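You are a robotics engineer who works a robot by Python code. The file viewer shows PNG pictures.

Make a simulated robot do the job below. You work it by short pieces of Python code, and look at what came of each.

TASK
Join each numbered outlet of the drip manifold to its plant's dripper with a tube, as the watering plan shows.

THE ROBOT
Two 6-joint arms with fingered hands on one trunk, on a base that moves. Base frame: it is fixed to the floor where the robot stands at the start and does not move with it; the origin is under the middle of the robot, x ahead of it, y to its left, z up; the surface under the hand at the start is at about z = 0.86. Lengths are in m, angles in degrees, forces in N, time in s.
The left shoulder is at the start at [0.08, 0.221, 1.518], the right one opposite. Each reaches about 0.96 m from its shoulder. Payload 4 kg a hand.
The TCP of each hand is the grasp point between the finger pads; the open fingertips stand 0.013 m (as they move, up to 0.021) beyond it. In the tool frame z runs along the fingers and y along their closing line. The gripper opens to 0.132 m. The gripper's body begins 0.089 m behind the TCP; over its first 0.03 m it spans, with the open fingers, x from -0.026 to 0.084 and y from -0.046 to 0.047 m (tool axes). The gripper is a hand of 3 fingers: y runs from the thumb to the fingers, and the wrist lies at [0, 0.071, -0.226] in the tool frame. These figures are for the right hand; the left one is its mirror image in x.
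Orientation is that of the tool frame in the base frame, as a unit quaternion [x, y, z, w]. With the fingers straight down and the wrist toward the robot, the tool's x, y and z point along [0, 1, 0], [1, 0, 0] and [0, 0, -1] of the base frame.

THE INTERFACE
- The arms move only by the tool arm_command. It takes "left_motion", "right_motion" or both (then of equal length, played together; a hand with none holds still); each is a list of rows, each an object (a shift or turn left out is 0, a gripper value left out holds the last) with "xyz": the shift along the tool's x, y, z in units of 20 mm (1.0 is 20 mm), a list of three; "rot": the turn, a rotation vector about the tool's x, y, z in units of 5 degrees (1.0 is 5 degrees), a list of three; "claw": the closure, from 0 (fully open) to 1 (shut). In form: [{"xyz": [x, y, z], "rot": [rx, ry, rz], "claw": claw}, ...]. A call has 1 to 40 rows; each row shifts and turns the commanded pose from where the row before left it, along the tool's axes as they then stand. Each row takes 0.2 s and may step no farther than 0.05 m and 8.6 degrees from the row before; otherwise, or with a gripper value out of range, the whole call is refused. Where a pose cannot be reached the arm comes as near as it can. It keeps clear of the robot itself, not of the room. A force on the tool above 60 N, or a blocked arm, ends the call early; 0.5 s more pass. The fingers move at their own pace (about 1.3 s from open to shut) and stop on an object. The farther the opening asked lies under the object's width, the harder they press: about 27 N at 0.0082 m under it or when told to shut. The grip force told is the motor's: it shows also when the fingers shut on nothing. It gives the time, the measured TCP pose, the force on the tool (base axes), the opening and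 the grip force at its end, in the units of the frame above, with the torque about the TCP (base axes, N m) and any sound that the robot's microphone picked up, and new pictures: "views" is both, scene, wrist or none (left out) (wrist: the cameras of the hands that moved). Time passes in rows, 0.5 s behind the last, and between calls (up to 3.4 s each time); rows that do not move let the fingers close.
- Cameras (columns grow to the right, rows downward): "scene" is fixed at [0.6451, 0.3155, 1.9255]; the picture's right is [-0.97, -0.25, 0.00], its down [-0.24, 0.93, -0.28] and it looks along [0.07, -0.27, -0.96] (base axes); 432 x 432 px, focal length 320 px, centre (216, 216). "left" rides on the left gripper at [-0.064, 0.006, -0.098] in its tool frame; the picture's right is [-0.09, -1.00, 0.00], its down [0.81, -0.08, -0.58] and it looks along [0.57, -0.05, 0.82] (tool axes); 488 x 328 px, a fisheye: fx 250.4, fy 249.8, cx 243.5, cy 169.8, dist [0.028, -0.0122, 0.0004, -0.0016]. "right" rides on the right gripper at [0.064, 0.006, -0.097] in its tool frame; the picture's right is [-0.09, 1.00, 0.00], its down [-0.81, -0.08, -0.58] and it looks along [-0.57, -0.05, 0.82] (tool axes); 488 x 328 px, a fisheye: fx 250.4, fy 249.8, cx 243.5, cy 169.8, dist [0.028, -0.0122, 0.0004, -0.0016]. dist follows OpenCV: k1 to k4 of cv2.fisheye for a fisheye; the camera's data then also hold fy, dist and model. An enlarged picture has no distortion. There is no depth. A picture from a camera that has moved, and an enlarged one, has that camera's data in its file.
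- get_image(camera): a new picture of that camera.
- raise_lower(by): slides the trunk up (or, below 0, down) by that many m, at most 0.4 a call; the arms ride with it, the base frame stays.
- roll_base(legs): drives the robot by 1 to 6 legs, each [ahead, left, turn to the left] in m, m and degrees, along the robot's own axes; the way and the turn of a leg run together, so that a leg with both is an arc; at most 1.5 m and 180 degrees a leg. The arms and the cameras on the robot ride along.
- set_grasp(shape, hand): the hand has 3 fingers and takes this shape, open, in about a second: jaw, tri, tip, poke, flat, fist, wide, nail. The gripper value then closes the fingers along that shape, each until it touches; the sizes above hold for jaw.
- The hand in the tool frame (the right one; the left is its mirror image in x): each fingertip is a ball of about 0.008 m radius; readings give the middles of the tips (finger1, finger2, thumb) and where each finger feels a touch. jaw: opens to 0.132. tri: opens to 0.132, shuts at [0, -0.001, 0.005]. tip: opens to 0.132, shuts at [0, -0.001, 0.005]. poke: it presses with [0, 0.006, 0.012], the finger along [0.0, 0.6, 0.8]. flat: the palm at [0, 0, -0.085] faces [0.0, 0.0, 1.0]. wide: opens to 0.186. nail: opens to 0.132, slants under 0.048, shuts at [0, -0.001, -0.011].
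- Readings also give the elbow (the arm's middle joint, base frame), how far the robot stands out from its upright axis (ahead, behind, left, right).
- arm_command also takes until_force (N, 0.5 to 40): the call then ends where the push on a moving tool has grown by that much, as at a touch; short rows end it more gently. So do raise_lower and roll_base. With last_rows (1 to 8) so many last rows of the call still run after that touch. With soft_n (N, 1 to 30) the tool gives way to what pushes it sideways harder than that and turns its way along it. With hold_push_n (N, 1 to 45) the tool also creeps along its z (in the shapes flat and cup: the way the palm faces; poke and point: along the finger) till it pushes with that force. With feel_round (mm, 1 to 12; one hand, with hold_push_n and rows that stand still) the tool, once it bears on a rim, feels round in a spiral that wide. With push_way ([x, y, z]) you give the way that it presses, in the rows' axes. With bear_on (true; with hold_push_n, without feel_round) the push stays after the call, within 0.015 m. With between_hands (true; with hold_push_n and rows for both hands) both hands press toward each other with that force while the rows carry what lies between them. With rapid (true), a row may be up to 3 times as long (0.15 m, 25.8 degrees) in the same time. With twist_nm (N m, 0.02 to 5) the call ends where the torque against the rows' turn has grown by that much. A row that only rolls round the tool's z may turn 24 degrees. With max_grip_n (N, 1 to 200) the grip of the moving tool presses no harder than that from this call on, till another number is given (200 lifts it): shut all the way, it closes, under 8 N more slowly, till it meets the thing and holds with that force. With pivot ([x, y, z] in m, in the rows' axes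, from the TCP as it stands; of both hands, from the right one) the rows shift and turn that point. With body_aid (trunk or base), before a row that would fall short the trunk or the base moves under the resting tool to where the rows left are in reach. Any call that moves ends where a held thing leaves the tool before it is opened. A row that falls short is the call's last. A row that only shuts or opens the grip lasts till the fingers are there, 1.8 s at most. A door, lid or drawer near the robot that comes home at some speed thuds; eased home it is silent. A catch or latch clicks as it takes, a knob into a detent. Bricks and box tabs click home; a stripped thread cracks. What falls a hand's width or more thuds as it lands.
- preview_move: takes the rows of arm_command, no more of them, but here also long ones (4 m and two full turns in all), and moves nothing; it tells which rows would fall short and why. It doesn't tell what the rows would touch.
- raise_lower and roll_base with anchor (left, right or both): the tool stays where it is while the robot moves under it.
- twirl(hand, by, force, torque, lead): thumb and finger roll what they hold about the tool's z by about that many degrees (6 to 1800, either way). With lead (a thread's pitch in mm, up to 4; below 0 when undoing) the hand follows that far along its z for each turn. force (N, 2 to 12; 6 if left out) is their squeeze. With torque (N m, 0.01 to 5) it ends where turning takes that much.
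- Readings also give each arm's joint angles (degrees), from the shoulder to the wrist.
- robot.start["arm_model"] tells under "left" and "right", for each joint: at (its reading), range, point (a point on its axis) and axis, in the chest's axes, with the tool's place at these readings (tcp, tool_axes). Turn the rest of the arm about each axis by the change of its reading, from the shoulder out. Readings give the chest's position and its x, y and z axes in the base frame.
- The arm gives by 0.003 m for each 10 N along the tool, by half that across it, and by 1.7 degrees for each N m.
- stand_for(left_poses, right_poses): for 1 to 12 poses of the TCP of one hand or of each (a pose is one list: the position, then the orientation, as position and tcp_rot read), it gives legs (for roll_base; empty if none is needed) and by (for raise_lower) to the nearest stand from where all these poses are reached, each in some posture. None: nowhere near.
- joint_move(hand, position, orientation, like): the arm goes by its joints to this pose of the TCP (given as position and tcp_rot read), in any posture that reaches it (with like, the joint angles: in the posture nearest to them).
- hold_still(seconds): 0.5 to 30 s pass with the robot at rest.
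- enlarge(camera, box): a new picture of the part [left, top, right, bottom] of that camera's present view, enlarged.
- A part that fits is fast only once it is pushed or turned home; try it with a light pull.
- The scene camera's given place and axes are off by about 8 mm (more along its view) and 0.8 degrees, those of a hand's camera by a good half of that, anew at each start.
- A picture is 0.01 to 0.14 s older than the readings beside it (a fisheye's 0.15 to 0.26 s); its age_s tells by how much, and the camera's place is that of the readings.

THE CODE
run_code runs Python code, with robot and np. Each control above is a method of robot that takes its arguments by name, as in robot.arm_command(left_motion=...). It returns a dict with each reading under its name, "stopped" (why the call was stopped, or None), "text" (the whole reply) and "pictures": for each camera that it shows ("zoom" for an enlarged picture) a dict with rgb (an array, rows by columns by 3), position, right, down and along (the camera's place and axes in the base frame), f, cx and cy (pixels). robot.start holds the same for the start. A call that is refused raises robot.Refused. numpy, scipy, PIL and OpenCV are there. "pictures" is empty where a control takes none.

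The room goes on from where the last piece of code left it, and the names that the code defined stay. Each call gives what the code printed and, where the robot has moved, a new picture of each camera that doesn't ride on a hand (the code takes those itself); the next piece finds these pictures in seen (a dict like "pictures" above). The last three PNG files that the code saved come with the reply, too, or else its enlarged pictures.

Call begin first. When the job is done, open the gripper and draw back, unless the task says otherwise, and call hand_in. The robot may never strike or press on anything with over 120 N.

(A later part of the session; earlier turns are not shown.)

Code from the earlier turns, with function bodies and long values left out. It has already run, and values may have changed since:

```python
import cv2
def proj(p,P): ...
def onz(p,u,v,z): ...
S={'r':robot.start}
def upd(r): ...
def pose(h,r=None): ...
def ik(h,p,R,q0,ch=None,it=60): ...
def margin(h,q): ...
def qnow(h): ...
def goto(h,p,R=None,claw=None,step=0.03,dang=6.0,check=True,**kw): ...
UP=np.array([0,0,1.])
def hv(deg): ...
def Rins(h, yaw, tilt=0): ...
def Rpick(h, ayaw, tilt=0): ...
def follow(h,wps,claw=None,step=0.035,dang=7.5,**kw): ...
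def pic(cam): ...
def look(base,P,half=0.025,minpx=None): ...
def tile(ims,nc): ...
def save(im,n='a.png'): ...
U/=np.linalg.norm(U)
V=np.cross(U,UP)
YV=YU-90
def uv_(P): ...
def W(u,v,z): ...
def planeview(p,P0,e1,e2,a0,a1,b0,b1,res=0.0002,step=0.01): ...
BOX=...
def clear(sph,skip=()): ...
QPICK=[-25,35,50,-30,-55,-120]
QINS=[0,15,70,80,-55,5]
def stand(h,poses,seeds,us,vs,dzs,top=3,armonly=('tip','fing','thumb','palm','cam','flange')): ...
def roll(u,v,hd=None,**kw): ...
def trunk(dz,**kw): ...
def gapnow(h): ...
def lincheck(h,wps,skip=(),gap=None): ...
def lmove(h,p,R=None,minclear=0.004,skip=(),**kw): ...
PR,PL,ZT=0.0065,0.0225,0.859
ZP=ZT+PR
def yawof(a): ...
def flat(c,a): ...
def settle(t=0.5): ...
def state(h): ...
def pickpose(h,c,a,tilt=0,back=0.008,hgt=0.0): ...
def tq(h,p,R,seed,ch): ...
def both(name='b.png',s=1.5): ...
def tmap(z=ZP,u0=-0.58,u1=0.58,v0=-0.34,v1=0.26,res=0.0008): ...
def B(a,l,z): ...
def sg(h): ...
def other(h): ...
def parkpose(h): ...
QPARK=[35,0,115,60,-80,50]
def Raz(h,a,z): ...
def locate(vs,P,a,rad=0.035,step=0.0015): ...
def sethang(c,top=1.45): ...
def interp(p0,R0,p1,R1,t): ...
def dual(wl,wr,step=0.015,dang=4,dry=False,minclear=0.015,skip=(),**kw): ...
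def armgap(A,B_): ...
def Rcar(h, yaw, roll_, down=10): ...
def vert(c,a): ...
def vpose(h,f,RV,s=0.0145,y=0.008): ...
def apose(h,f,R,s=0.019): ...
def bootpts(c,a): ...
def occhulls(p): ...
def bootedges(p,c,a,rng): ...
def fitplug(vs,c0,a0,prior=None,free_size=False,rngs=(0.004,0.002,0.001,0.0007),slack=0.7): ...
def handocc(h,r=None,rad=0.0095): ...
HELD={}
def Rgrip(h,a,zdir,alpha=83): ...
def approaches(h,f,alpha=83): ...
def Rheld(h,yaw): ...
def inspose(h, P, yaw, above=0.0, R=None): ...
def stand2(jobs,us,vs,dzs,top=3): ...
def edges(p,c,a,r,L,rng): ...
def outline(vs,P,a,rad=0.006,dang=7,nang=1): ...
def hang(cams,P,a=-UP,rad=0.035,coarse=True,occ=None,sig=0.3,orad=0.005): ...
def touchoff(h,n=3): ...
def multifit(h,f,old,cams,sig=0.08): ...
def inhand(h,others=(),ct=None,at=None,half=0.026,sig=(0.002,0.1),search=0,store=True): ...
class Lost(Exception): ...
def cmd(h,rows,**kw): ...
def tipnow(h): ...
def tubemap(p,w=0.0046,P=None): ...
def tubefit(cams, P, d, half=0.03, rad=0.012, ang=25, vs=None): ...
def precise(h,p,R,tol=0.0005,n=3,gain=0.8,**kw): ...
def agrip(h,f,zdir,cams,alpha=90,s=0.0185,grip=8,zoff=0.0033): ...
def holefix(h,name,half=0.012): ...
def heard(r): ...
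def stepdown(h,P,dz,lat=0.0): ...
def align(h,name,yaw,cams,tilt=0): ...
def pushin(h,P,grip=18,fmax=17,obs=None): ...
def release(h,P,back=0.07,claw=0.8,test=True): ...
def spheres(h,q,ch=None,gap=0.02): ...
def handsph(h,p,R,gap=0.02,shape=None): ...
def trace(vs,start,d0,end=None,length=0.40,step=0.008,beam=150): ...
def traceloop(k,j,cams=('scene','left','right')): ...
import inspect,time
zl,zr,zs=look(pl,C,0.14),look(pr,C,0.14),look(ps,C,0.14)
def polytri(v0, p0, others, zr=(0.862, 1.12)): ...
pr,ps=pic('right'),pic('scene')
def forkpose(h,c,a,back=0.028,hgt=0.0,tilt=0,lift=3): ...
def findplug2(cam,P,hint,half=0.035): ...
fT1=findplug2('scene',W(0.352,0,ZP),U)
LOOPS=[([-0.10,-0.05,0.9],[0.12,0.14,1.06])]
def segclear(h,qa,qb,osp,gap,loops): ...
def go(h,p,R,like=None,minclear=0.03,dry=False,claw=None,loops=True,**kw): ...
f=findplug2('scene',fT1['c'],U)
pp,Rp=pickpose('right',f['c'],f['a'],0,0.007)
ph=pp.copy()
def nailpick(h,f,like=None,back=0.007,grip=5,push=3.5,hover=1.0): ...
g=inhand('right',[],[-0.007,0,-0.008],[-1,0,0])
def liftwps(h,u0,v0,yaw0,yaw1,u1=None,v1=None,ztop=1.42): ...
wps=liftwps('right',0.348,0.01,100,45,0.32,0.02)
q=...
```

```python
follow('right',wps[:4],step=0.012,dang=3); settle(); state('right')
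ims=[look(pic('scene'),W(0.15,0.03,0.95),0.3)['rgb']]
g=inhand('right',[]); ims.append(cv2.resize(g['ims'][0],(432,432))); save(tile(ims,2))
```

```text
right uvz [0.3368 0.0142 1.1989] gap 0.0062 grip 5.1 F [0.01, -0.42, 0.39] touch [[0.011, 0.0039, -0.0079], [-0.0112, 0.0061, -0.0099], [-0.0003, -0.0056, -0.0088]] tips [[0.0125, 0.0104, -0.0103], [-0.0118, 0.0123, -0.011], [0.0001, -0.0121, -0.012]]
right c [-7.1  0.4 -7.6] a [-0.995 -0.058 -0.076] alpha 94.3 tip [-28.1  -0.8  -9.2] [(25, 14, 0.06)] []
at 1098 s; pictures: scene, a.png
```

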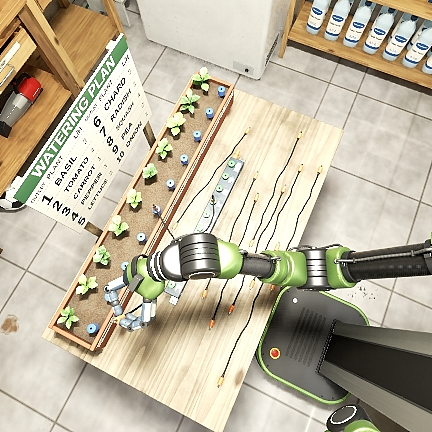

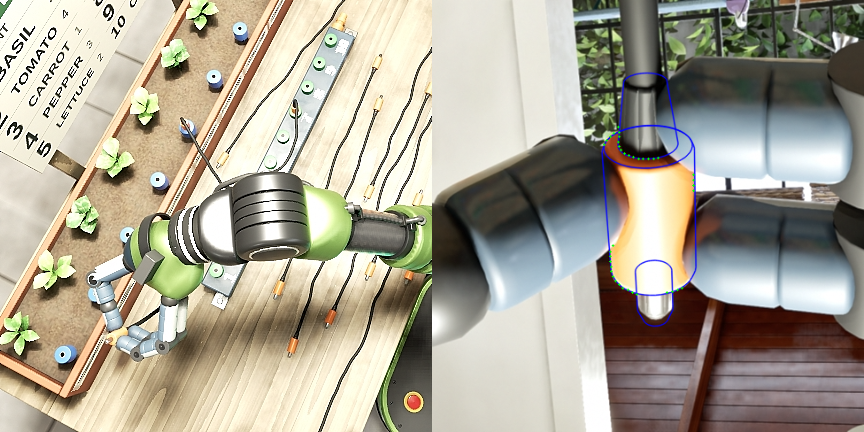

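```python
print(uv_(pic('scene')['position']))
go('left',W(0.46,-0.12,1.06),Rins('left',YV-15,0),like=QINS,claw=0.0)
ims=[pic('left')['rgb']]
follow('right',wps[4:],step=0.008,dang=3); settle(1); state('right'); ims.append(pic('left')['rgb'])
save(cv2.resize(np.hstack(ims),None,fx=1.5,fy=1.5))
```

```text
[ 0.2257 -0.1728  1.9082]
left [ 54 -13 134  75 -81  40] -> [ 40 -11 113  91 -95  13] clear (0.1476, 'wrist', 'table') range [ 0.46 -0.15  1.06] [ 0.59 -0.12  1.12]
STOP right stopped in row 12 (right hand): the held thing left the tool; the commanded pose is now the measured one
Traceback (most recent call last):
  File "code134", line 4, in <module>
    follow('right',wps[4:],step=0.008,dang=3); settle(1); state('right'); ims.append(pic('left')['rgb'])
    ~~~~~~^^^^^^^^^^^^^^^^^^^^^^^^^^^^^^^^^^^
  File "code7", line 27, in follow
    r=cmd(h,rows[i:i+40],**kw)
  File "code87", line 7, in cmd
    if 'left the tool' in r['stopped'] and not kw.get('max_grip_n')==200: raise Lost(r['stopped'])
                                                                          ^^^^^^^^^^^^^^^^^^^^^^^^
Lost: stopped in row 12 (right hand): the held thing left the tool; the commanded pose is now the measured one
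at 1103 s; pictures: scene
```

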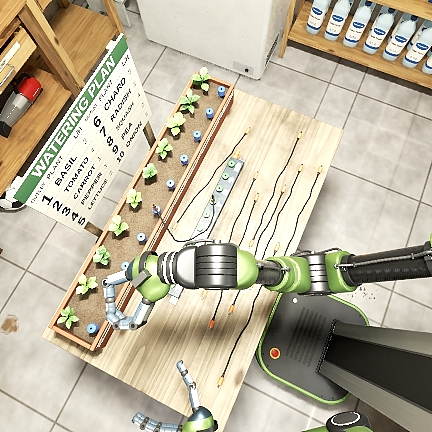

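```python
print(S['r']['text'][:1500]); settle(1); state('right'); print(heard(S['r']))
both('b.png'); save(ims[0],'a.png')
```

```text
time: 1102.7
left_position: [0.7424, 0.5319, 1.0596]
left_tcp_rot: [0.155, 0.689, -0.152, 0.691]
left_force: [0.5, 0.3, 0.3]
left_wrist_torque: [0.0, -0.01, 0.02]
left_finger_gap: 0.1315
left_finger_force: 0.1
left_shape: jaw
left_fingertips: [[-0.0115, 0.0735, 0.0049], [0.0115, 0.0741, 0.0056], [0.0005, -0.0756, 0.0045]]
left_joint angles: [40.2, -11.1, 0.0, 113.9, 91.2, -95.1, 12.5]
left_elbow: [0.2701, 0.5195, 1.0225]
right_position: [0.8536, 0.3797, 1.2707]
right_tcp_rot: [-0.38, 0.718, 0.27, 0.517]
right_force: [0.2, 0.2, 0.1]
right_wrist_torque: [0.01, 0.01, -0.01]
right_finger_gap: 0.0
right_finger_force: 5.2
right_shape: nail
right_fingertips: [[0.012, 0.0052, -0.0109], [-0.0113, 0.0054, -0.0114], [0.0004, -0.0065, -0.0127]]
right_joint angles: [-27.5, 31.5, 0.0, 110.5, -3.6, -66.0, -100.1]
right_elbow: [0.4411, 0.1689, 1.0987]
right joints allow a turn about the tool's z of: [80.0, -50.0]
trunk travel left (down, up): [-0.651, 0.189]
robot x, y, heading: [0.1864, 0.3282, -9.9]
stands out: [0.697, 0.29, 0.478, 0.316]
chest position: [0.1875, 0.334, 1.3984]
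chest axes: [[0.9846, -0.1747, -0.0021], [0.1747, 0.9846, -0.0008], [0.0022, 0.0004, 1.0]]
heard: thud
stopped in row 12 (right hand): the held thing left the tool; the commanded pose is now the measured one
right uvz [0.3311 0.0166 1.2735] gap 0.0 grip 5.2 F [-0.07, 0.01, 0.04] touch None tips [[0.0123, 0.0034, -0.0107], [-0.0116, 0.0035, -0.0109], [0.0004, -0.0051, -0.0123]]
heard: thud
at 1107 s; pictures: scene, b.png, a.png
```

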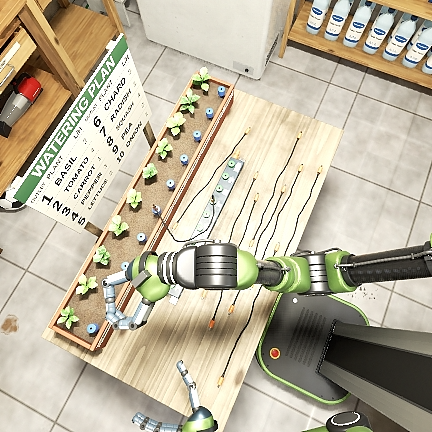

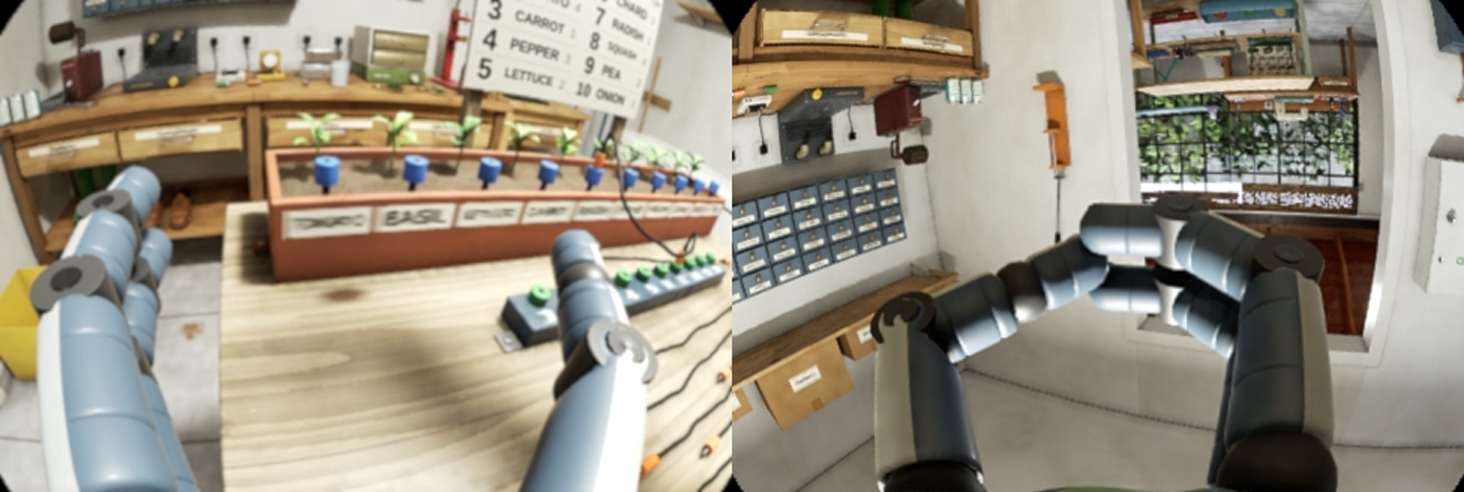

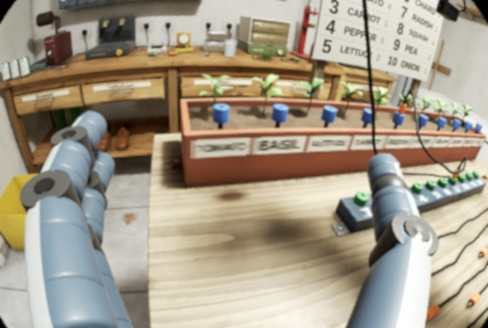

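```python
go('right',W(-0.15,-0.2,1.25),Rpick('right',YV+20,60),like=[10,10,120,-30,-70,-90],claw=0.8)
save(tmap(),'map.png'); both('b.png')
```

```text
Traceback (most recent call last):
  File "code136", line 1, in <module>
    go('right',W(-0.15,-0.2,1.25),Rpick('right',YV+20,60),like=[10,10,120,-30,-70,-90],claw=0.8)
    ~~^^^^^^^^^^^^^^^^^^^^^^^^^^^^^^^^^^^^^^^^^^^^^^^^^^^^^^^^^^^^^^^^^^^^^^^^^^^^^^^^^^^^^^^^^^
  File "code127", line 11, in go
    if not sols: raise Exception('no ik')
                 ^^^^^^^^^^^^^^^^^^^^^^^^
Exception: no ik
at 1107 s; pictures: none, as the robot has not moved
```

```python
go('right',*parkpose('right'),like=QPARK,claw=0.8)
save(tmap(),'map.png'); both('b.png')
```

```text
right [ -28   32  110   -4  -66 -100] -> [ 42  -9 130  77 -83  39] clear (0.0626, 'thumb', 'loop0') range [-0.2  -0.11  1.13] [0.32 0.04 1.27]
at 1117 s; pictures: scene, map.png, b.png
```

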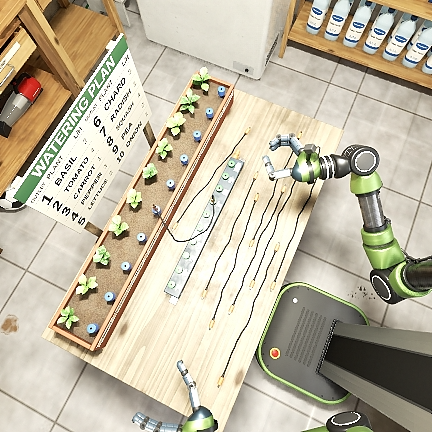

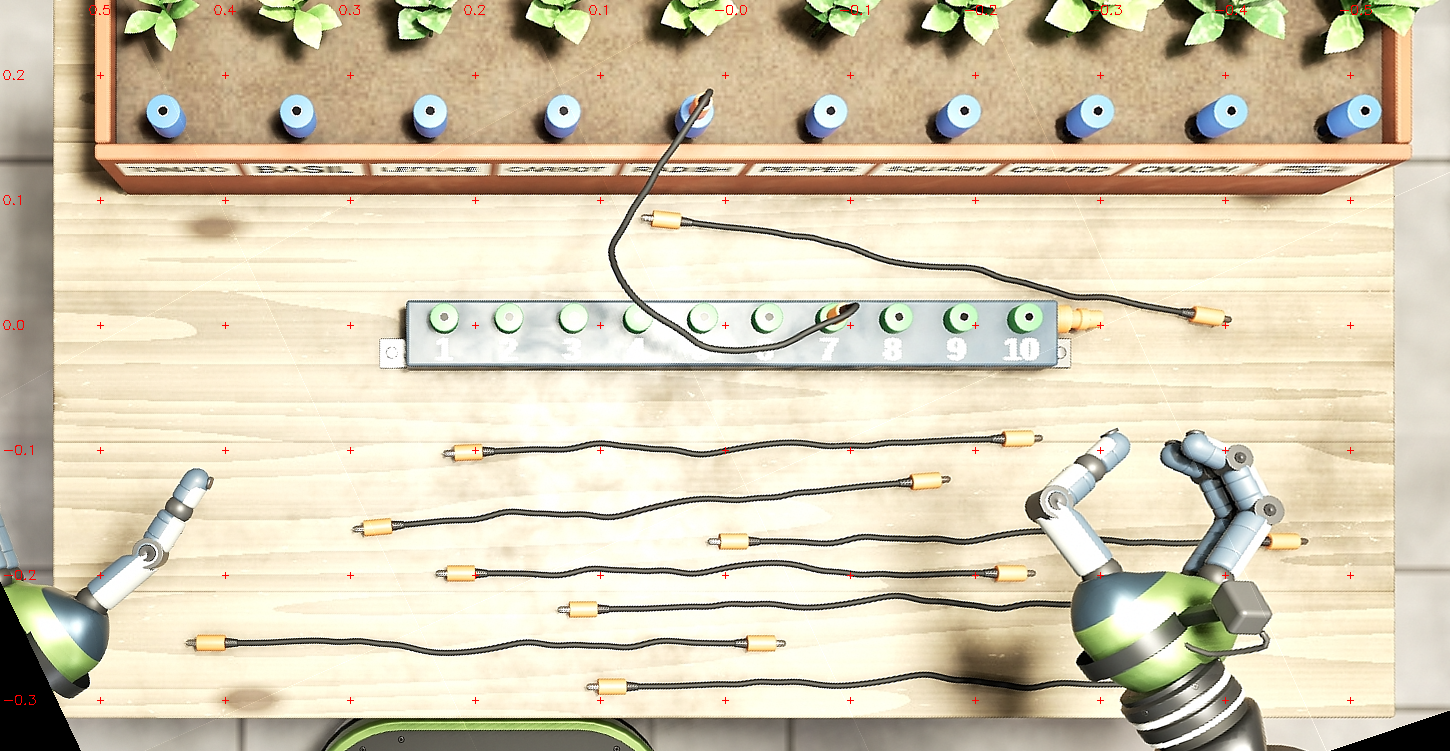

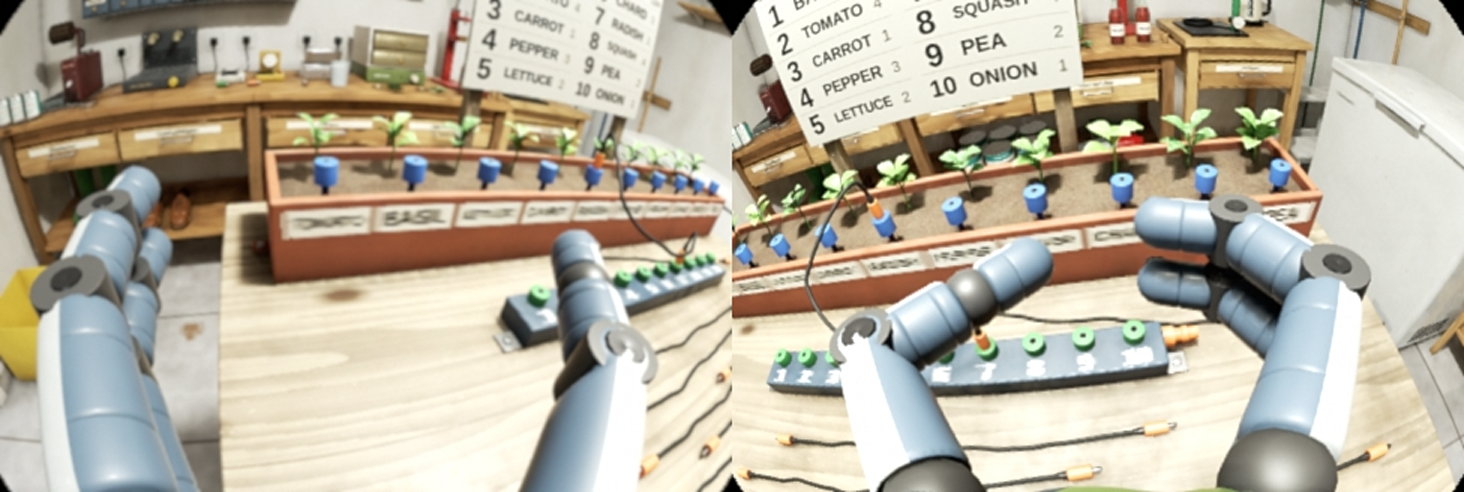

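```python
z1=robot.enlarge(camera='left',box=[135,125,215,205])['pictures']['zoom']['rgb']
ims=[robot.enlarge(camera='scene',box=b)['pictures']['zoom']['rgb'] for b in ([0,0,216,216],[216,0,432,216],[0,216,216,432],[216,216,432,432])]
save(z1,'a.png'); save(cv2.resize(tile(ims,2),None,fx=1.5,fy=1.5,interpolation=cv2.INTER_CUBIC),'b.png')
```

```text
at 1117 s; pictures: a.png, b.png
```

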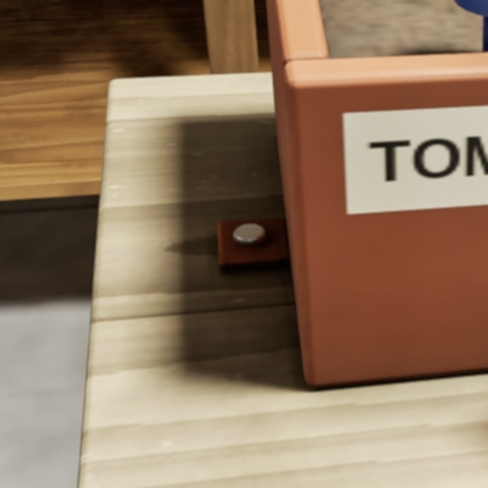

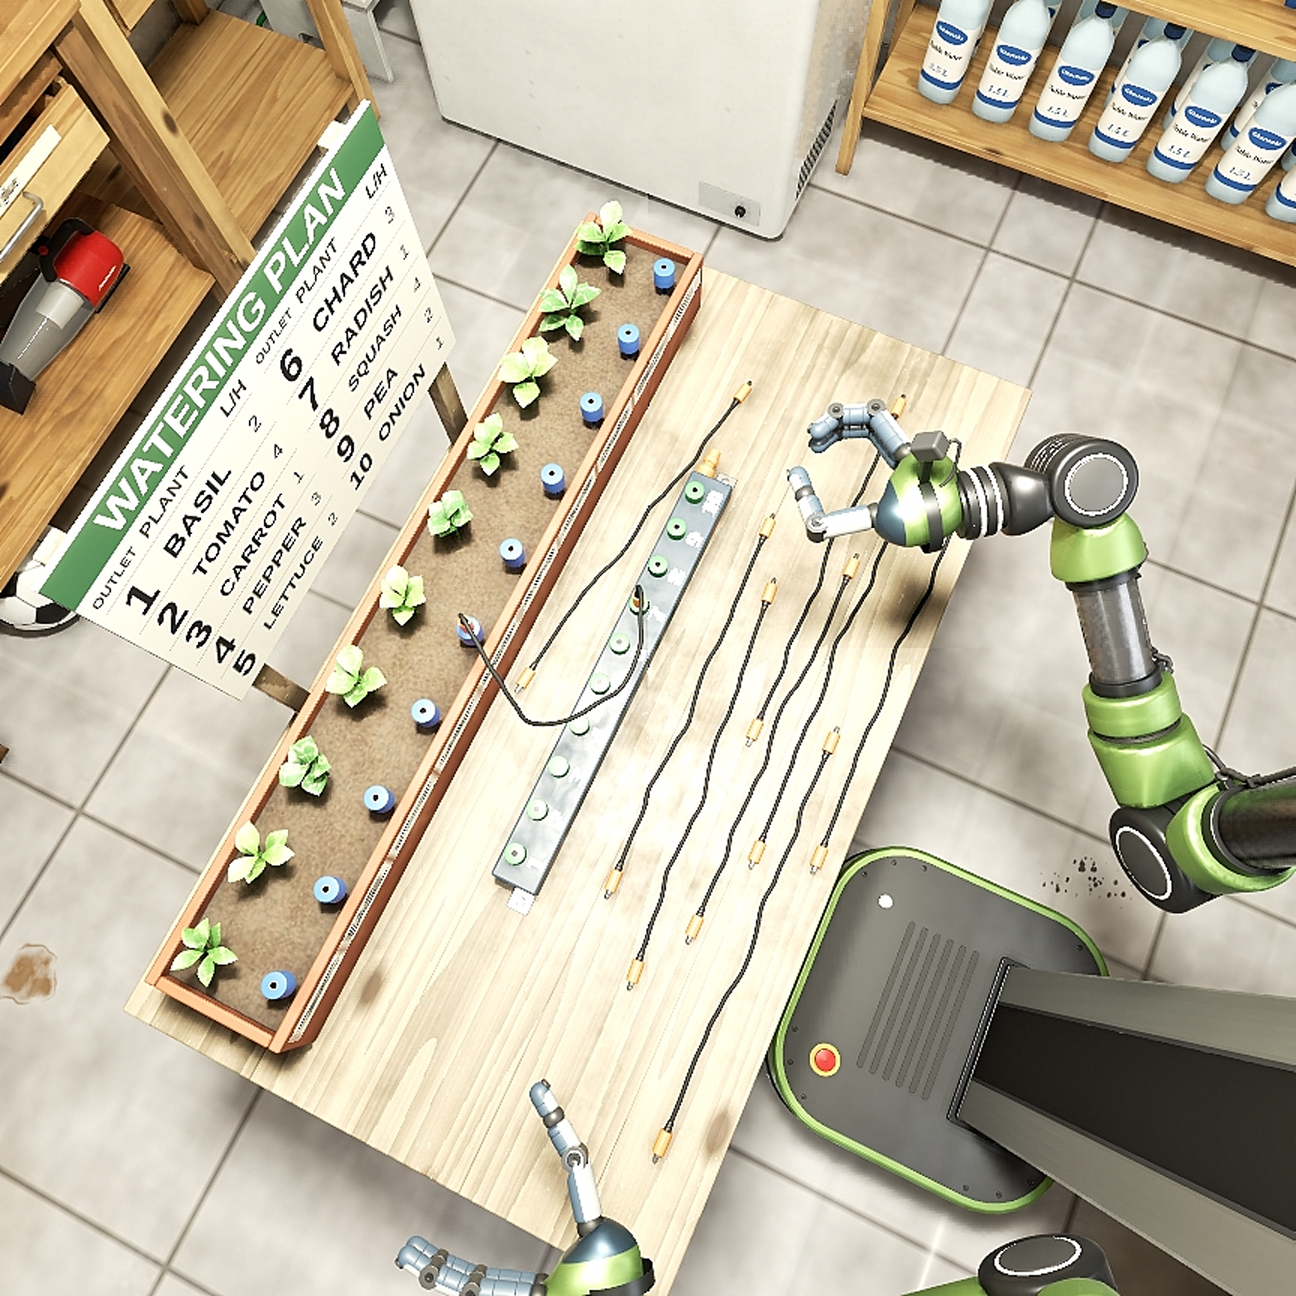

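```python
go('left',W(0.64,-0.12,1.02),Rins('left',YV+0,35),like=qnow('left'),claw=0.0)
pl=pic('left'); save(cv2.resize(pl['rgb'],None,fx=2.5,fy=2.5,interpolation=cv2.INTER_CUBIC),'a.png')
```

```text
left [ 40 -11 114  91 -95  12] -> [  52    8  109   69 -108   45] clear (0.149, 'tip', 'table') range [ 0.47 -0.12  1.02] [ 0.64 -0.11  1.05]
at 1119 s; pictures: scene, a.png
```

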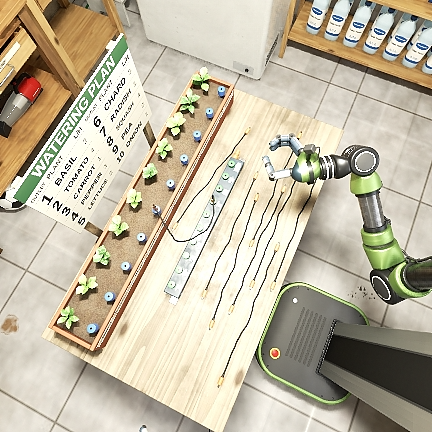

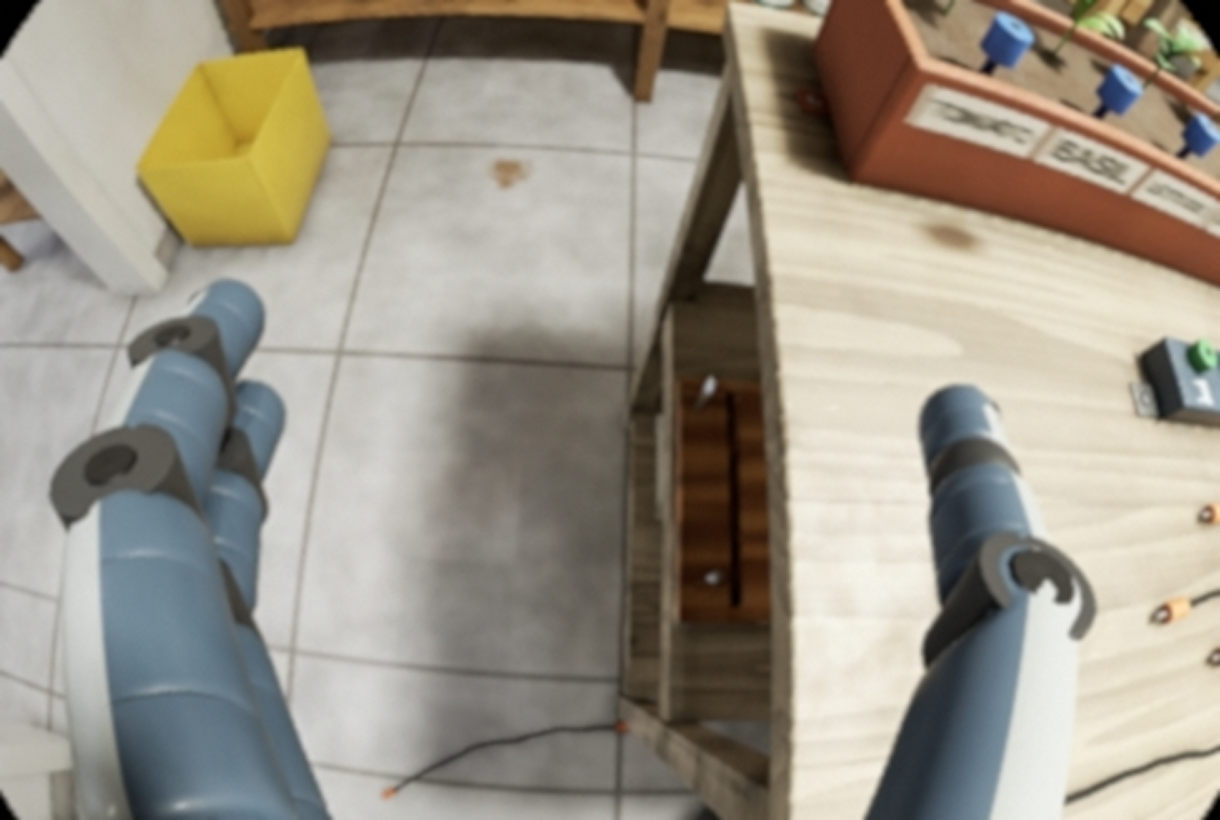

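```python
for n,(x,y) in dict(p1=(390,793),p2=(622,727),mid=(480,745),leg=(620,693),legback=(632,412),bin1=(295,243),bin2=(188,245),wall=(158,292),wall2=(112,290),thing=(65,775)).items(): print(n,uv_(onz(pl,x/2.5,y/2.5,0.0065)))
go('left',W(0.70,-0.25,1.0),Rins('left',YV+10,50),like=qnow('left'))
pl=pic('left'); save(cv2.resize(pl['rgb'],None,fx=2.5,fy=2.5,interpolation=cv2.INTER_CUBIC),'a.png')
```

```text
p1 [ 0.9226 -0.4706  0.0065]
p2 [ 0.5235 -0.3149  0.0065]
mid [ 0.767  -0.3622  0.0065]
leg [ 0.5297 -0.254   0.0065]
legback [0.528  0.269  0.0065]
bin1 [1.3056 0.6257 0.0065]
bin2 [1.6108 0.6258 0.0065]
wall [1.6493 0.4929 0.0065]
wall2 [1.8093 0.5007 0.0065]
thing [ 1.672  -0.6207  0.0065]
Traceback (most recent call last):
  File "code140", line 2, in <module>
    go('left',W(0.70,-0.25,1.0),Rins('left',YV+10,50),like=qnow('left'))
    ~~^^^^^^^^^^^^^^^^^^^^^^^^^^^^^^^^^^^^^^^^^^^^^^^^^^^^^^^^^^^^^^^^^^
  File "code127", line 11, in go
    if not sols: raise Exception('no ik')
                 ^^^^^^^^^^^^^^^^^^^^^^^^
Exception: no ik
at 1119 s; pictures: none, as the robot has not moved
```

```python
go('left',B(0.50,0.42,1.13),Rins('left',YV+15,10),like=QPARK,claw=0.0)
f=findplug2('scene',W(0.28,-0.16,ZP),U)
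def jawpose(h,c,a,back=0.007,hgt=0.0):
    R=Rpick(h,yawof(a),0); m=c-hv(yawof(a))*back; m[2]=ZT+0.013+hgt
    return m,R
pp,Rp=jawpose('right',f['c'],f['a']); ph=pp.copy(); ph[2]=0.98
for o in stand('right',[(pp,Rp),(ph,Rp)],[QPICK]*2,[0.06,0.11,0.16],[-0.63,-0.68,-0.73,-0.78],[-0.06,-0.12],top=8): print(o)
```

```text
left [  52    7  109   69 -108   46] -> [ 47 -10 132  74 -79  40] clear (0.152, 'tip', 'table') range [ 0.58 -0.13  1.03] [ 0.63 -0.12  1.13]
plug [ 0.2781 -0.1615  0.8655] 95.2 [(77, 25, 0.0)]
(35.8, 0.06, -0.68, -0.06, [array([ -49.,   31.,   56.,  -31.,  -59., -127.]), array([ -49.,   31.,   74.,  -27.,  -75., -136.])])
(35.0, 0.06, -0.63, -0.06, [array([ -53.,   24.,   66.,  -32.,  -65., -125.]), array([ -53.,   25.,   83.,  -29.,  -80., -134.])])
(33.3, 0.11, -0.63, -0.06, [array([ -50.,   18.,   76.,  -29.,  -66., -130.]), array([ -50.,   19.,   92.,  -27.,  -81., -139.])])
(31.7, 0.06, -0.68, -0.12, [array([ -49.,   30.,   67.,  -29.,  -69., -132.]), array([ -49.,   33.,   81.,  -27.,  -83., -140.])])
(30.9, 0.11, -0.68, -0.06, [array([ -45.,   23.,   67.,  -28.,  -61., -133.]), array([ -45.,   25.,   84.,  -25.,  -77., -141.])])
(30.5, 0.06, -0.73, -0.12, [array([ -45.,   37.,   56.,  -28.,  -63., -134.]), array([ -45.,   38.,   71.,  -25.,  -78., -142.])])
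(29.2, 0.11, -0.73, -0.06, [array([ -42.,   31.,   56.,  -28.,  -56., -134.]), array([ -42.,   30.,   74.,  -24.,  -72., -143.])])
(28.8, 0.16, -0.63, -0.06, [array([ -46.,   12.,   85.,  -27.,  -66., -135.]), array([ -46.,   14.,  100.,  -25.,  -82., -143.])])
at 1122 s; pictures: scene, 1846_zoom.png
```

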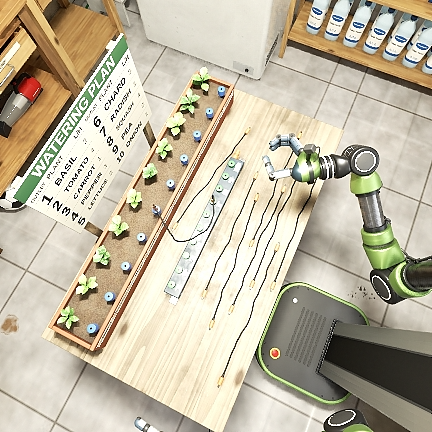

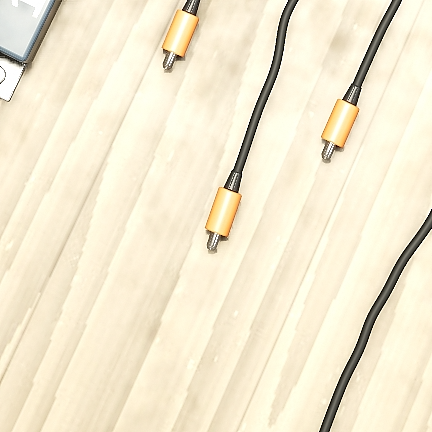

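```python
trunk(-0.06)
upd(robot.set_grasp(shape='jaw',hand='right'))
go('right',ph,Rp,like=QPICK,claw=0.80)
lmove('right',pp+UP*0.03,Rp); settle()
f=fitplug([look(pic('right'),f['c'],0.03)],f['c'],f['a'],prior=flat); print('plug',uv_(f['c']),round(yawof(f['a'])-YV,1),f['rms'])
pp,Rp=jawpose('right',f['c'],f['a'])
precise('right',pp+UP*0.008,Rp,tol=0.0008)
def tipz(h):
    p,R=pose(h); return np.round([((p+R@np.array(t))[2]-ZT)*1000 for t in S['r'][h+'_fingertips']],1)
print(tipz('right'))
cmd('right',[{}]*10,hold_push_n=3); state('right'); print(tipz('right'))
save(look(pic('right'),f['c'],0.04)['rgb'])
```

```text
right [ 42  -9 130  77 -84  39] -> [ -2  11 120  29 -80 -62] -> [ -44   14   99  -24  -81 -144] clear (0.0444, 'thumb', 'loop0') range [-0.19 -0.16  0.98] [ 0.27 -0.01  1.25]
plug [ 0.2788 -0.161   0.8656] 95.2 [(78, 26, 0.01)]
[16.9 16.1 17.7]
right uvz [ 0.2722 -0.1589  0.874 ] gap 0.0253 grip 0.1 F [-0.35, -0.04, 1.65] touch [[0.0132, 0.0197, 0.0154], None, [0.0023, -0.0232, 0.0149]] tips [[0.0115, 0.0211, 0.0056], [-0.0123, 0.0211, 0.0054], [0.0002, -0.0222, 0.0038]]
[ 9.3  9.6 11.2]
at 1143 s; pictures: scene, a.png
```

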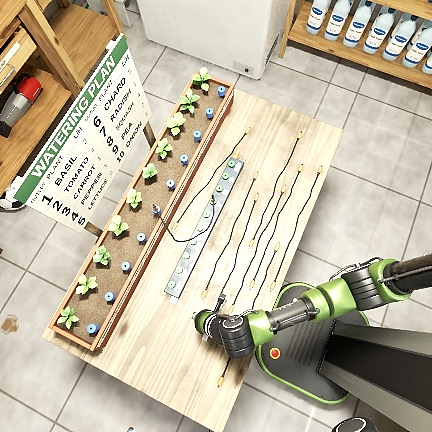

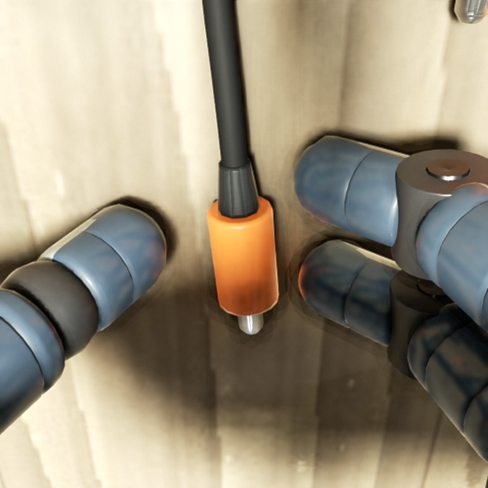

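```python
cmd('right',[{'claw':1.0}],hold_push_n=3,max_grip_n=2.5); state('right'); print(tipz('right'))
p,R=pose('right'); r=goto('right',p+UP*0.012,step=0.006,check=False); settle(0.5); state('right')
def watch(h,n=4,t=5,ct=None,at=None):
    ims=[]
    for i in range(n):
        T=touchoff(h,4)
        if T is None: state(h)
        else: print(round(S['r']['time']),'dz',np.round((T[0]-T[1])[:,2]*1000,1),'tips y',np.round(T[1][:,1]*1000,1),'z',np.round(T[1][:,2]*1000,1),S['r'][h+'_finger_force'])
        g=inhand(h,[],ct if i==0 else None,at if i==0 else None); ims.append(g['ims'][0])
        if i<n-1: settle(t)
    save(tile([ims[0],ims[-1]],2))
watch('right',4,6,[-0.007,0,0.008],[-1,0,0])
```

```text
right uvz [ 0.2725 -0.1585  0.8744] gap 0.0071 grip 0.0 F [1.1, 0.2, 2.8] touch [None, [-0.0113, 0.0065, 0.0071], [0.0015, -0.0128, 0.0138]] tips [[0.0119, 0.012, 0.0056], [-0.0114, 0.0133, 0.0044], [0.0007, -0.0138, 0.0049]]
[ 9.7 11.  10.5]
right uvz [ 0.2731 -0.1569  0.8854] gap 0.0028 grip 2.1 F [-0.2, 0.2, -0.41] touch [[0.0103, 0.0041, 0.0083], [-0.0099, 0.0059, 0.0078], [0.0002, -0.0057, 0.0074]] tips [[0.0123, 0.0094, 0.0061], [-0.0116, 0.0128, 0.0067], [0.0005, -0.0114, 0.0047]]
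1148 dz [1.8 1.1 3.3] tips y [  9.4  12.8 -11.4] z [6.1 6.7 4.7] 2.4
right c [-6.9  1.5  8.9] a [-1.    -0.024 -0.013] alpha 90.7 tip [-28.    1.    8.6] [(31, 18, 0.07)] []
1156 dz [1.6 1.4 3.5] tips y [  9.4  12.8 -11.4] z [6.1 6.7 4.7] 1.7
right c [-6.4  1.6  8.1] a [-1.   -0.03 -0.  ] alpha 90.0 tip [-27.5   1.    8.1] [(31, 14, 0.05)] []
1164 dz [1.7 1.2 3.2] tips y [  9.4  12.8 -11.4] z [6.1 6.7 4.7] 2.4
right c [-6.7  1.6  8.5] a [-1.    -0.024 -0.011] alpha 90.6 tip [-27.7   1.1   8.3] [(30, 18, 0.06)] []
1172 dz [1.7 1.3 3.3] tips y [  9.4  12.8 -11.4] z [6.1 6.7 4.7] 2.3
right c [-6.7  1.6  8.6] a [-1.    -0.027 -0.012] alpha 90.7 tip [-27.8   1.    8.3] [(30, 18, 0.06)] []
at 1172 s; pictures: scene, a.png
```

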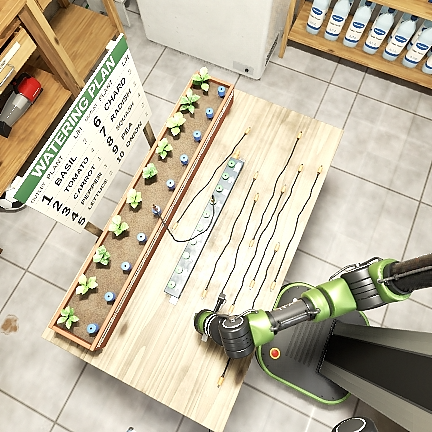

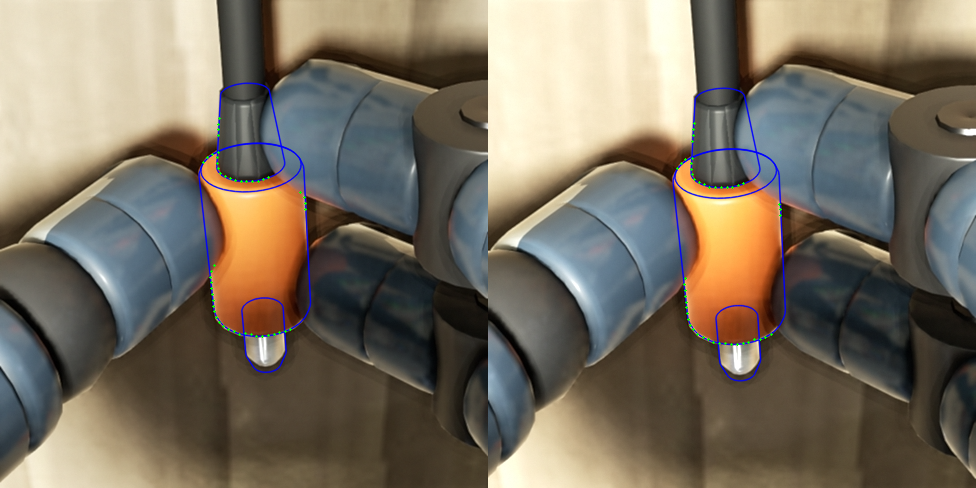

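```python
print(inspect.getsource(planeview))
go('left',W(0.47,-0.16,1.0),Rins('left',YV-35,12),like=QINS)
pl=pic('left'); ps=pic('scene'); E=W(0.235,-0.03,0.88)
zl=look(pl,E,0.05); zs=look(ps,E,0.05)
def drawbox(v,lo,hi):
    im=v['rgb'].astype(np.uint8).copy()
    import itertools
    cs=list(itertools.product(*zip(lo,hi)))
    for a in cs:
        for b in cs:
            if sum(x!=y for x,y in zip(a,b))==1:
                uv=proj(v,np.array([W(*a),W(*b)])); cv2.line(im,tuple(np.round(uv[0]).astype(int).tolist()),tuple(np.round(uv[1]).astype(int).tolist()),(255,0,0),1)
    return cv2.resize(im,(700,700),interpolation=cv2.INTER_CUBIC)
save(tile([drawbox(v,(0.15,-0.035,0.859),(0.255,0.015,0.893)) for v in (zl,zs)],2))
```

```text
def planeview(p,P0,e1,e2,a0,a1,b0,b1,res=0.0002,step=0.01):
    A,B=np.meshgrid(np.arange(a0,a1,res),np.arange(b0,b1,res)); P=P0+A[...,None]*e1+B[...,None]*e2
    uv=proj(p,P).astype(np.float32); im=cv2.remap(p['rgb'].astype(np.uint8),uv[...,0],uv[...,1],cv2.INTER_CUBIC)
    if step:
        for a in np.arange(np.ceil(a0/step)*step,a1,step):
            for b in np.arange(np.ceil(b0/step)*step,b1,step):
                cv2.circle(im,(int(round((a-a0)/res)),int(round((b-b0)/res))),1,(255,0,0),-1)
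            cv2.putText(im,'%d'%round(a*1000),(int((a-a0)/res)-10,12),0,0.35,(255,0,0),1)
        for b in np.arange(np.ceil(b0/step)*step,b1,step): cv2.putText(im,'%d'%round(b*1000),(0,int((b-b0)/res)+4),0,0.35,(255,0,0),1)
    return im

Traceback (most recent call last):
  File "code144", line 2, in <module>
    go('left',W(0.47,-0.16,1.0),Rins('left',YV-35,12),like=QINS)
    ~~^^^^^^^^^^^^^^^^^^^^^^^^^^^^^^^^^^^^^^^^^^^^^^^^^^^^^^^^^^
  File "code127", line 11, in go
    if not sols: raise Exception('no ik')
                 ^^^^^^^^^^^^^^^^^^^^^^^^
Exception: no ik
at 1172 s; pictures: none, as the robot has not moved
```

```python
def camt(h): return np.array([sg(h)*0.064,0.006,-0.097])
def observe(h,P,az,el=25,dist=0.2,dry=False,minclear=0.03,azr=40):
    # az: wanted heading (rel. YV) of the line of sight, el: how far it looks down
    P=np.asarray(P,float); o=other(h); osp=spheres(o,qnow(o),gap=gapnow(o)); C_=[]
    for daz in range(-azr,azr+1,10):
        for de in (0,-10,10,20):
            for dd in (0,0.04,0.09):
                for dy in (0,12,-12):
                    for up in (25,12,38):
                        C_.append((abs(daz)*1.0+abs(de)*0.8+dd*250+abs(dy)*0.5+abs(up-25)*0.3,az+daz,el+de,dist+dd,dy,up))
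    C_.sort(); q0=qnow(h)
    for i,b in enumerate(LOOPS): BOX['loop%d'%i]=b
    try:
        for c,a_,e_,d_,dy,up in C_:
            L=hv(YV+a_)*np.cos(np.radians(e_))-UP*np.sin(np.radians(e_)); R=Rins(h,YV+a_+dy,e_-up); p=P-L*d_-R@camt(h)
            if clear(handsph(h,p,R,0.132,'jaw'))[0]<minclear: continue
            q,e=ik(h,p,R,QINS,it=25)
            if e>1e-3 or margin(h,q)<5 or q[2]<15 or q[2]>132: continue
            sp=spheres(h,q,gap=0.132)
            if clear(sp)[0]<minclear or armgap(sp,osp)[0]<minclear: continue
            break
        else: raise Exception('no view pose')
    finally:
        for i,b in enumerate(LOOPS): del BOX['loop%d'%i]
    print('observe',a_,e_,d_,dy,up,uv_(p))
    if dry: return p,R,q
    return go(h,p,R,like=q,claw=0.0)
E=W(0.235,-0.03,0.88)
observe('left',E,-60,25,0.25)
pl=pic('left'); ps=pic('scene')
zl=look(pl,E,0.05); zs=look(ps,E,0.05)
import itertools
def drawbox(v,lo,hi):
    im=cv2.resize(v['rgb'].astype(np.uint8),(700,700),interpolation=cv2.INTER_CUBIC); k=700/v['rgb'].shape[0]
    cs=list(itertools.product(*zip(lo,hi)))
    for a in cs:
        for b in cs:
            if sum(x!=y for x,y in zip(a,b))==1:
                uv=(proj(v,np.array([W(*a),W(*b)]))+0.5)*k-0.5; cv2.line(im,tuple(np.round(uv[0]).astype(int).tolist()),tuple(np.round(uv[1]).astype(int).tolist()),(255,0,0),1)
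    return im
save(tile([drawbox(v,(0.15,-0.035,0.859),(0.255,0.015,0.893)) for v in (zl,zs)],2))
```

```text
observe -50 25 0.29 12 12 [ 0.3823 -0.1395  0.9184]
left [ 48 -11 132  75 -80  40] -> [  32   -3   80   75 -108   -9] clear (0.019999999999999997, 'tip', 'fing') range [ 0.38 -0.14  0.92] [ 0.58 -0.1   1.16]
at 1176 s; pictures: scene, a.png
```

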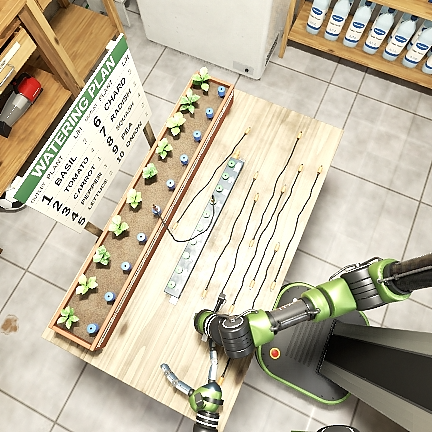

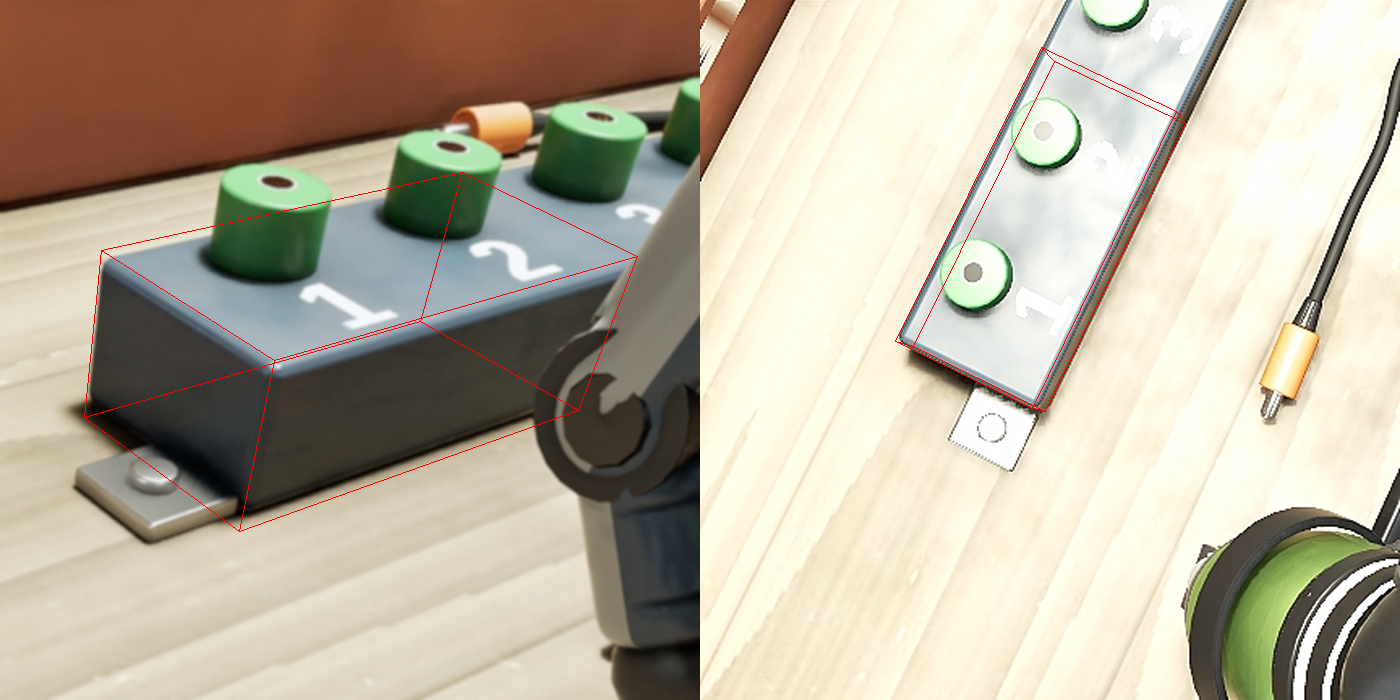

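```python
save(tile([drawbox(v,(0.15,-0.0335,0.859),(0.253,0.0155,0.8895)) for v in (zl,zs)],2))
EV,EZ=-0.0335,0.8895
def seatpose(h,u,ang=45,ztool=0.020):
    # the manifold's front top edge lies at tool z = ztool, in line with the plug
    z=V*np.sin(np.radians(ang))-UP*np.cos(np.radians(ang)); R=Raz(h,U*sg(h),z); ct=HELD[h][0]
    return W(u,EV,EZ)-R@np.array([0,ct[1],ztool]),R
for ang in (35,45,55):
  for u in (0.22,0.15):
    p,R=seatpose('right',u,ang); q,e=ik('right',p,R,qnow('right')); print(ang,u,np.round(q),round(e,4),clear(spheres('right',q),('tip',)))
```

```text
35 0.22 [ -40.    7.   83.  -68.  -42. -107.] 0.0 (0.0185, 'fing', 'table')
35 0.15 [ -32.    0.   90.  -62.  -35. -114.] 0.0 (0.0185, 'fing', 'table')
45 0.22 [-42.   5.  79. -89. -42. -87.] 0.0 (0.011, 'fing', 'table')
45 0.15 [-34.  -2.  87. -88. -34. -88.] 0.0 (0.011, 'fing', 'table')
55 0.22 [ -44.    4.   73. -109.  -47.  -67.] 0.0 (0.0037, 'fing', 'table')
55 0.15 [ -36.   -3.   81. -113.  -39.  -64.] 0.0 (0.0037, 'fing', 'table')
at 1176 s; pictures: a.png
```

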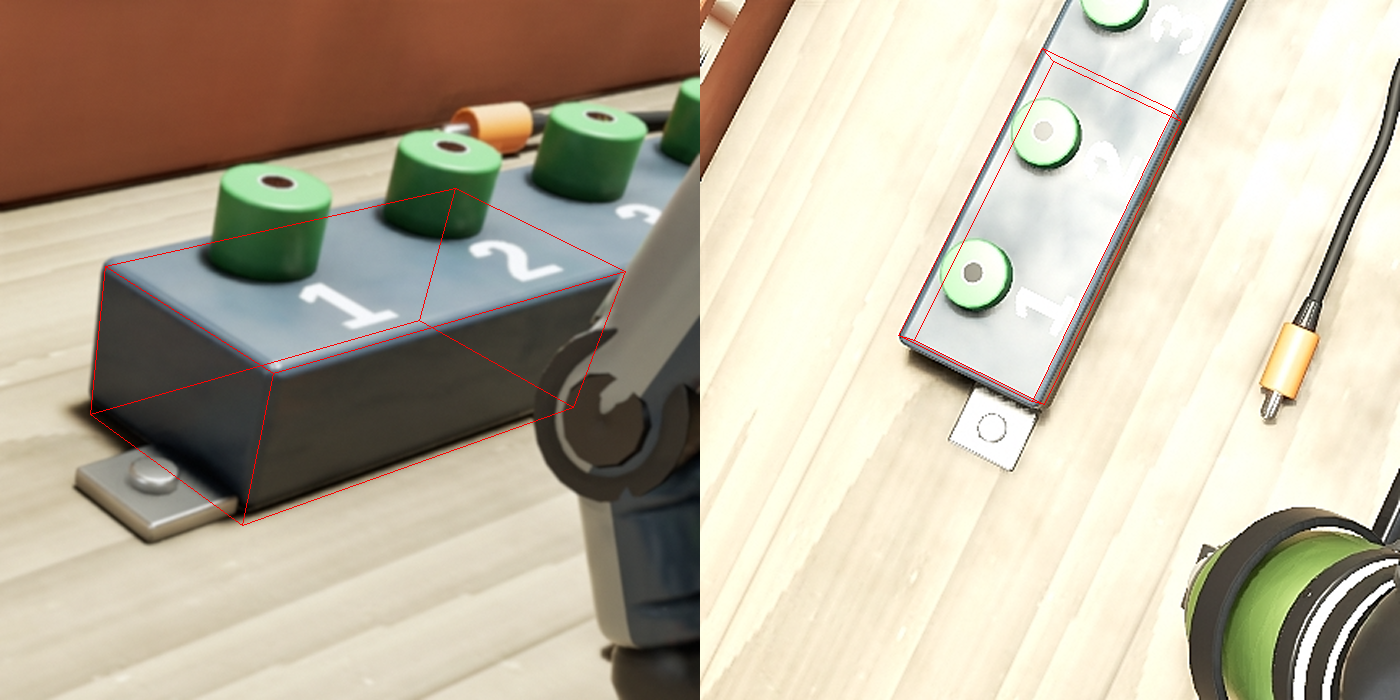

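```python
EV,EZ=-0.034,0.890
p,R=pose('right'); ps_,Rs=seatpose('right',0.23,38,0.020)
wps=[(p+UP*0.04,R),(ps_-Rs[:,2]*0.035,Rs),(ps_,Rs)]
print(lincheck('right',wps,skip=('tip',)))
follow('right',wps,step=0.01,dang=3); precise('right',ps_,Rs); state('right')
g=inhand('right',['left']); save(tile(g['ims'],2))
```

```text
((0.02, 'thumb', 'manifold'), 31, array([ -42.,    7.,   81.,  -74.,  -43., -100.]))
right uvz [ 0.2299 -0.0449  0.9069] gap 0.0028 grip 2.7 F [-0.24, -0.37, -0.07] touch [[0.0105, 0.0044, 0.0091], [-0.0112, 0.0054, 0.0083], [0.0001, -0.0051, 0.0081]] tips [[0.0123, 0.0094, 0.0061], [-0.0116, 0.0128, 0.0067], [0.0005, -0.0114, 0.0047]]
right c [-7.1  0.   9.4] a [-0.986 -0.165  0.035] alpha 87.9 tip [-27.9  -3.4  10.1] [(21, 8, 0.12), (30, 0, 0.15)] [ 0. -0.]
at 1183 s; pictures: scene, a.png
```

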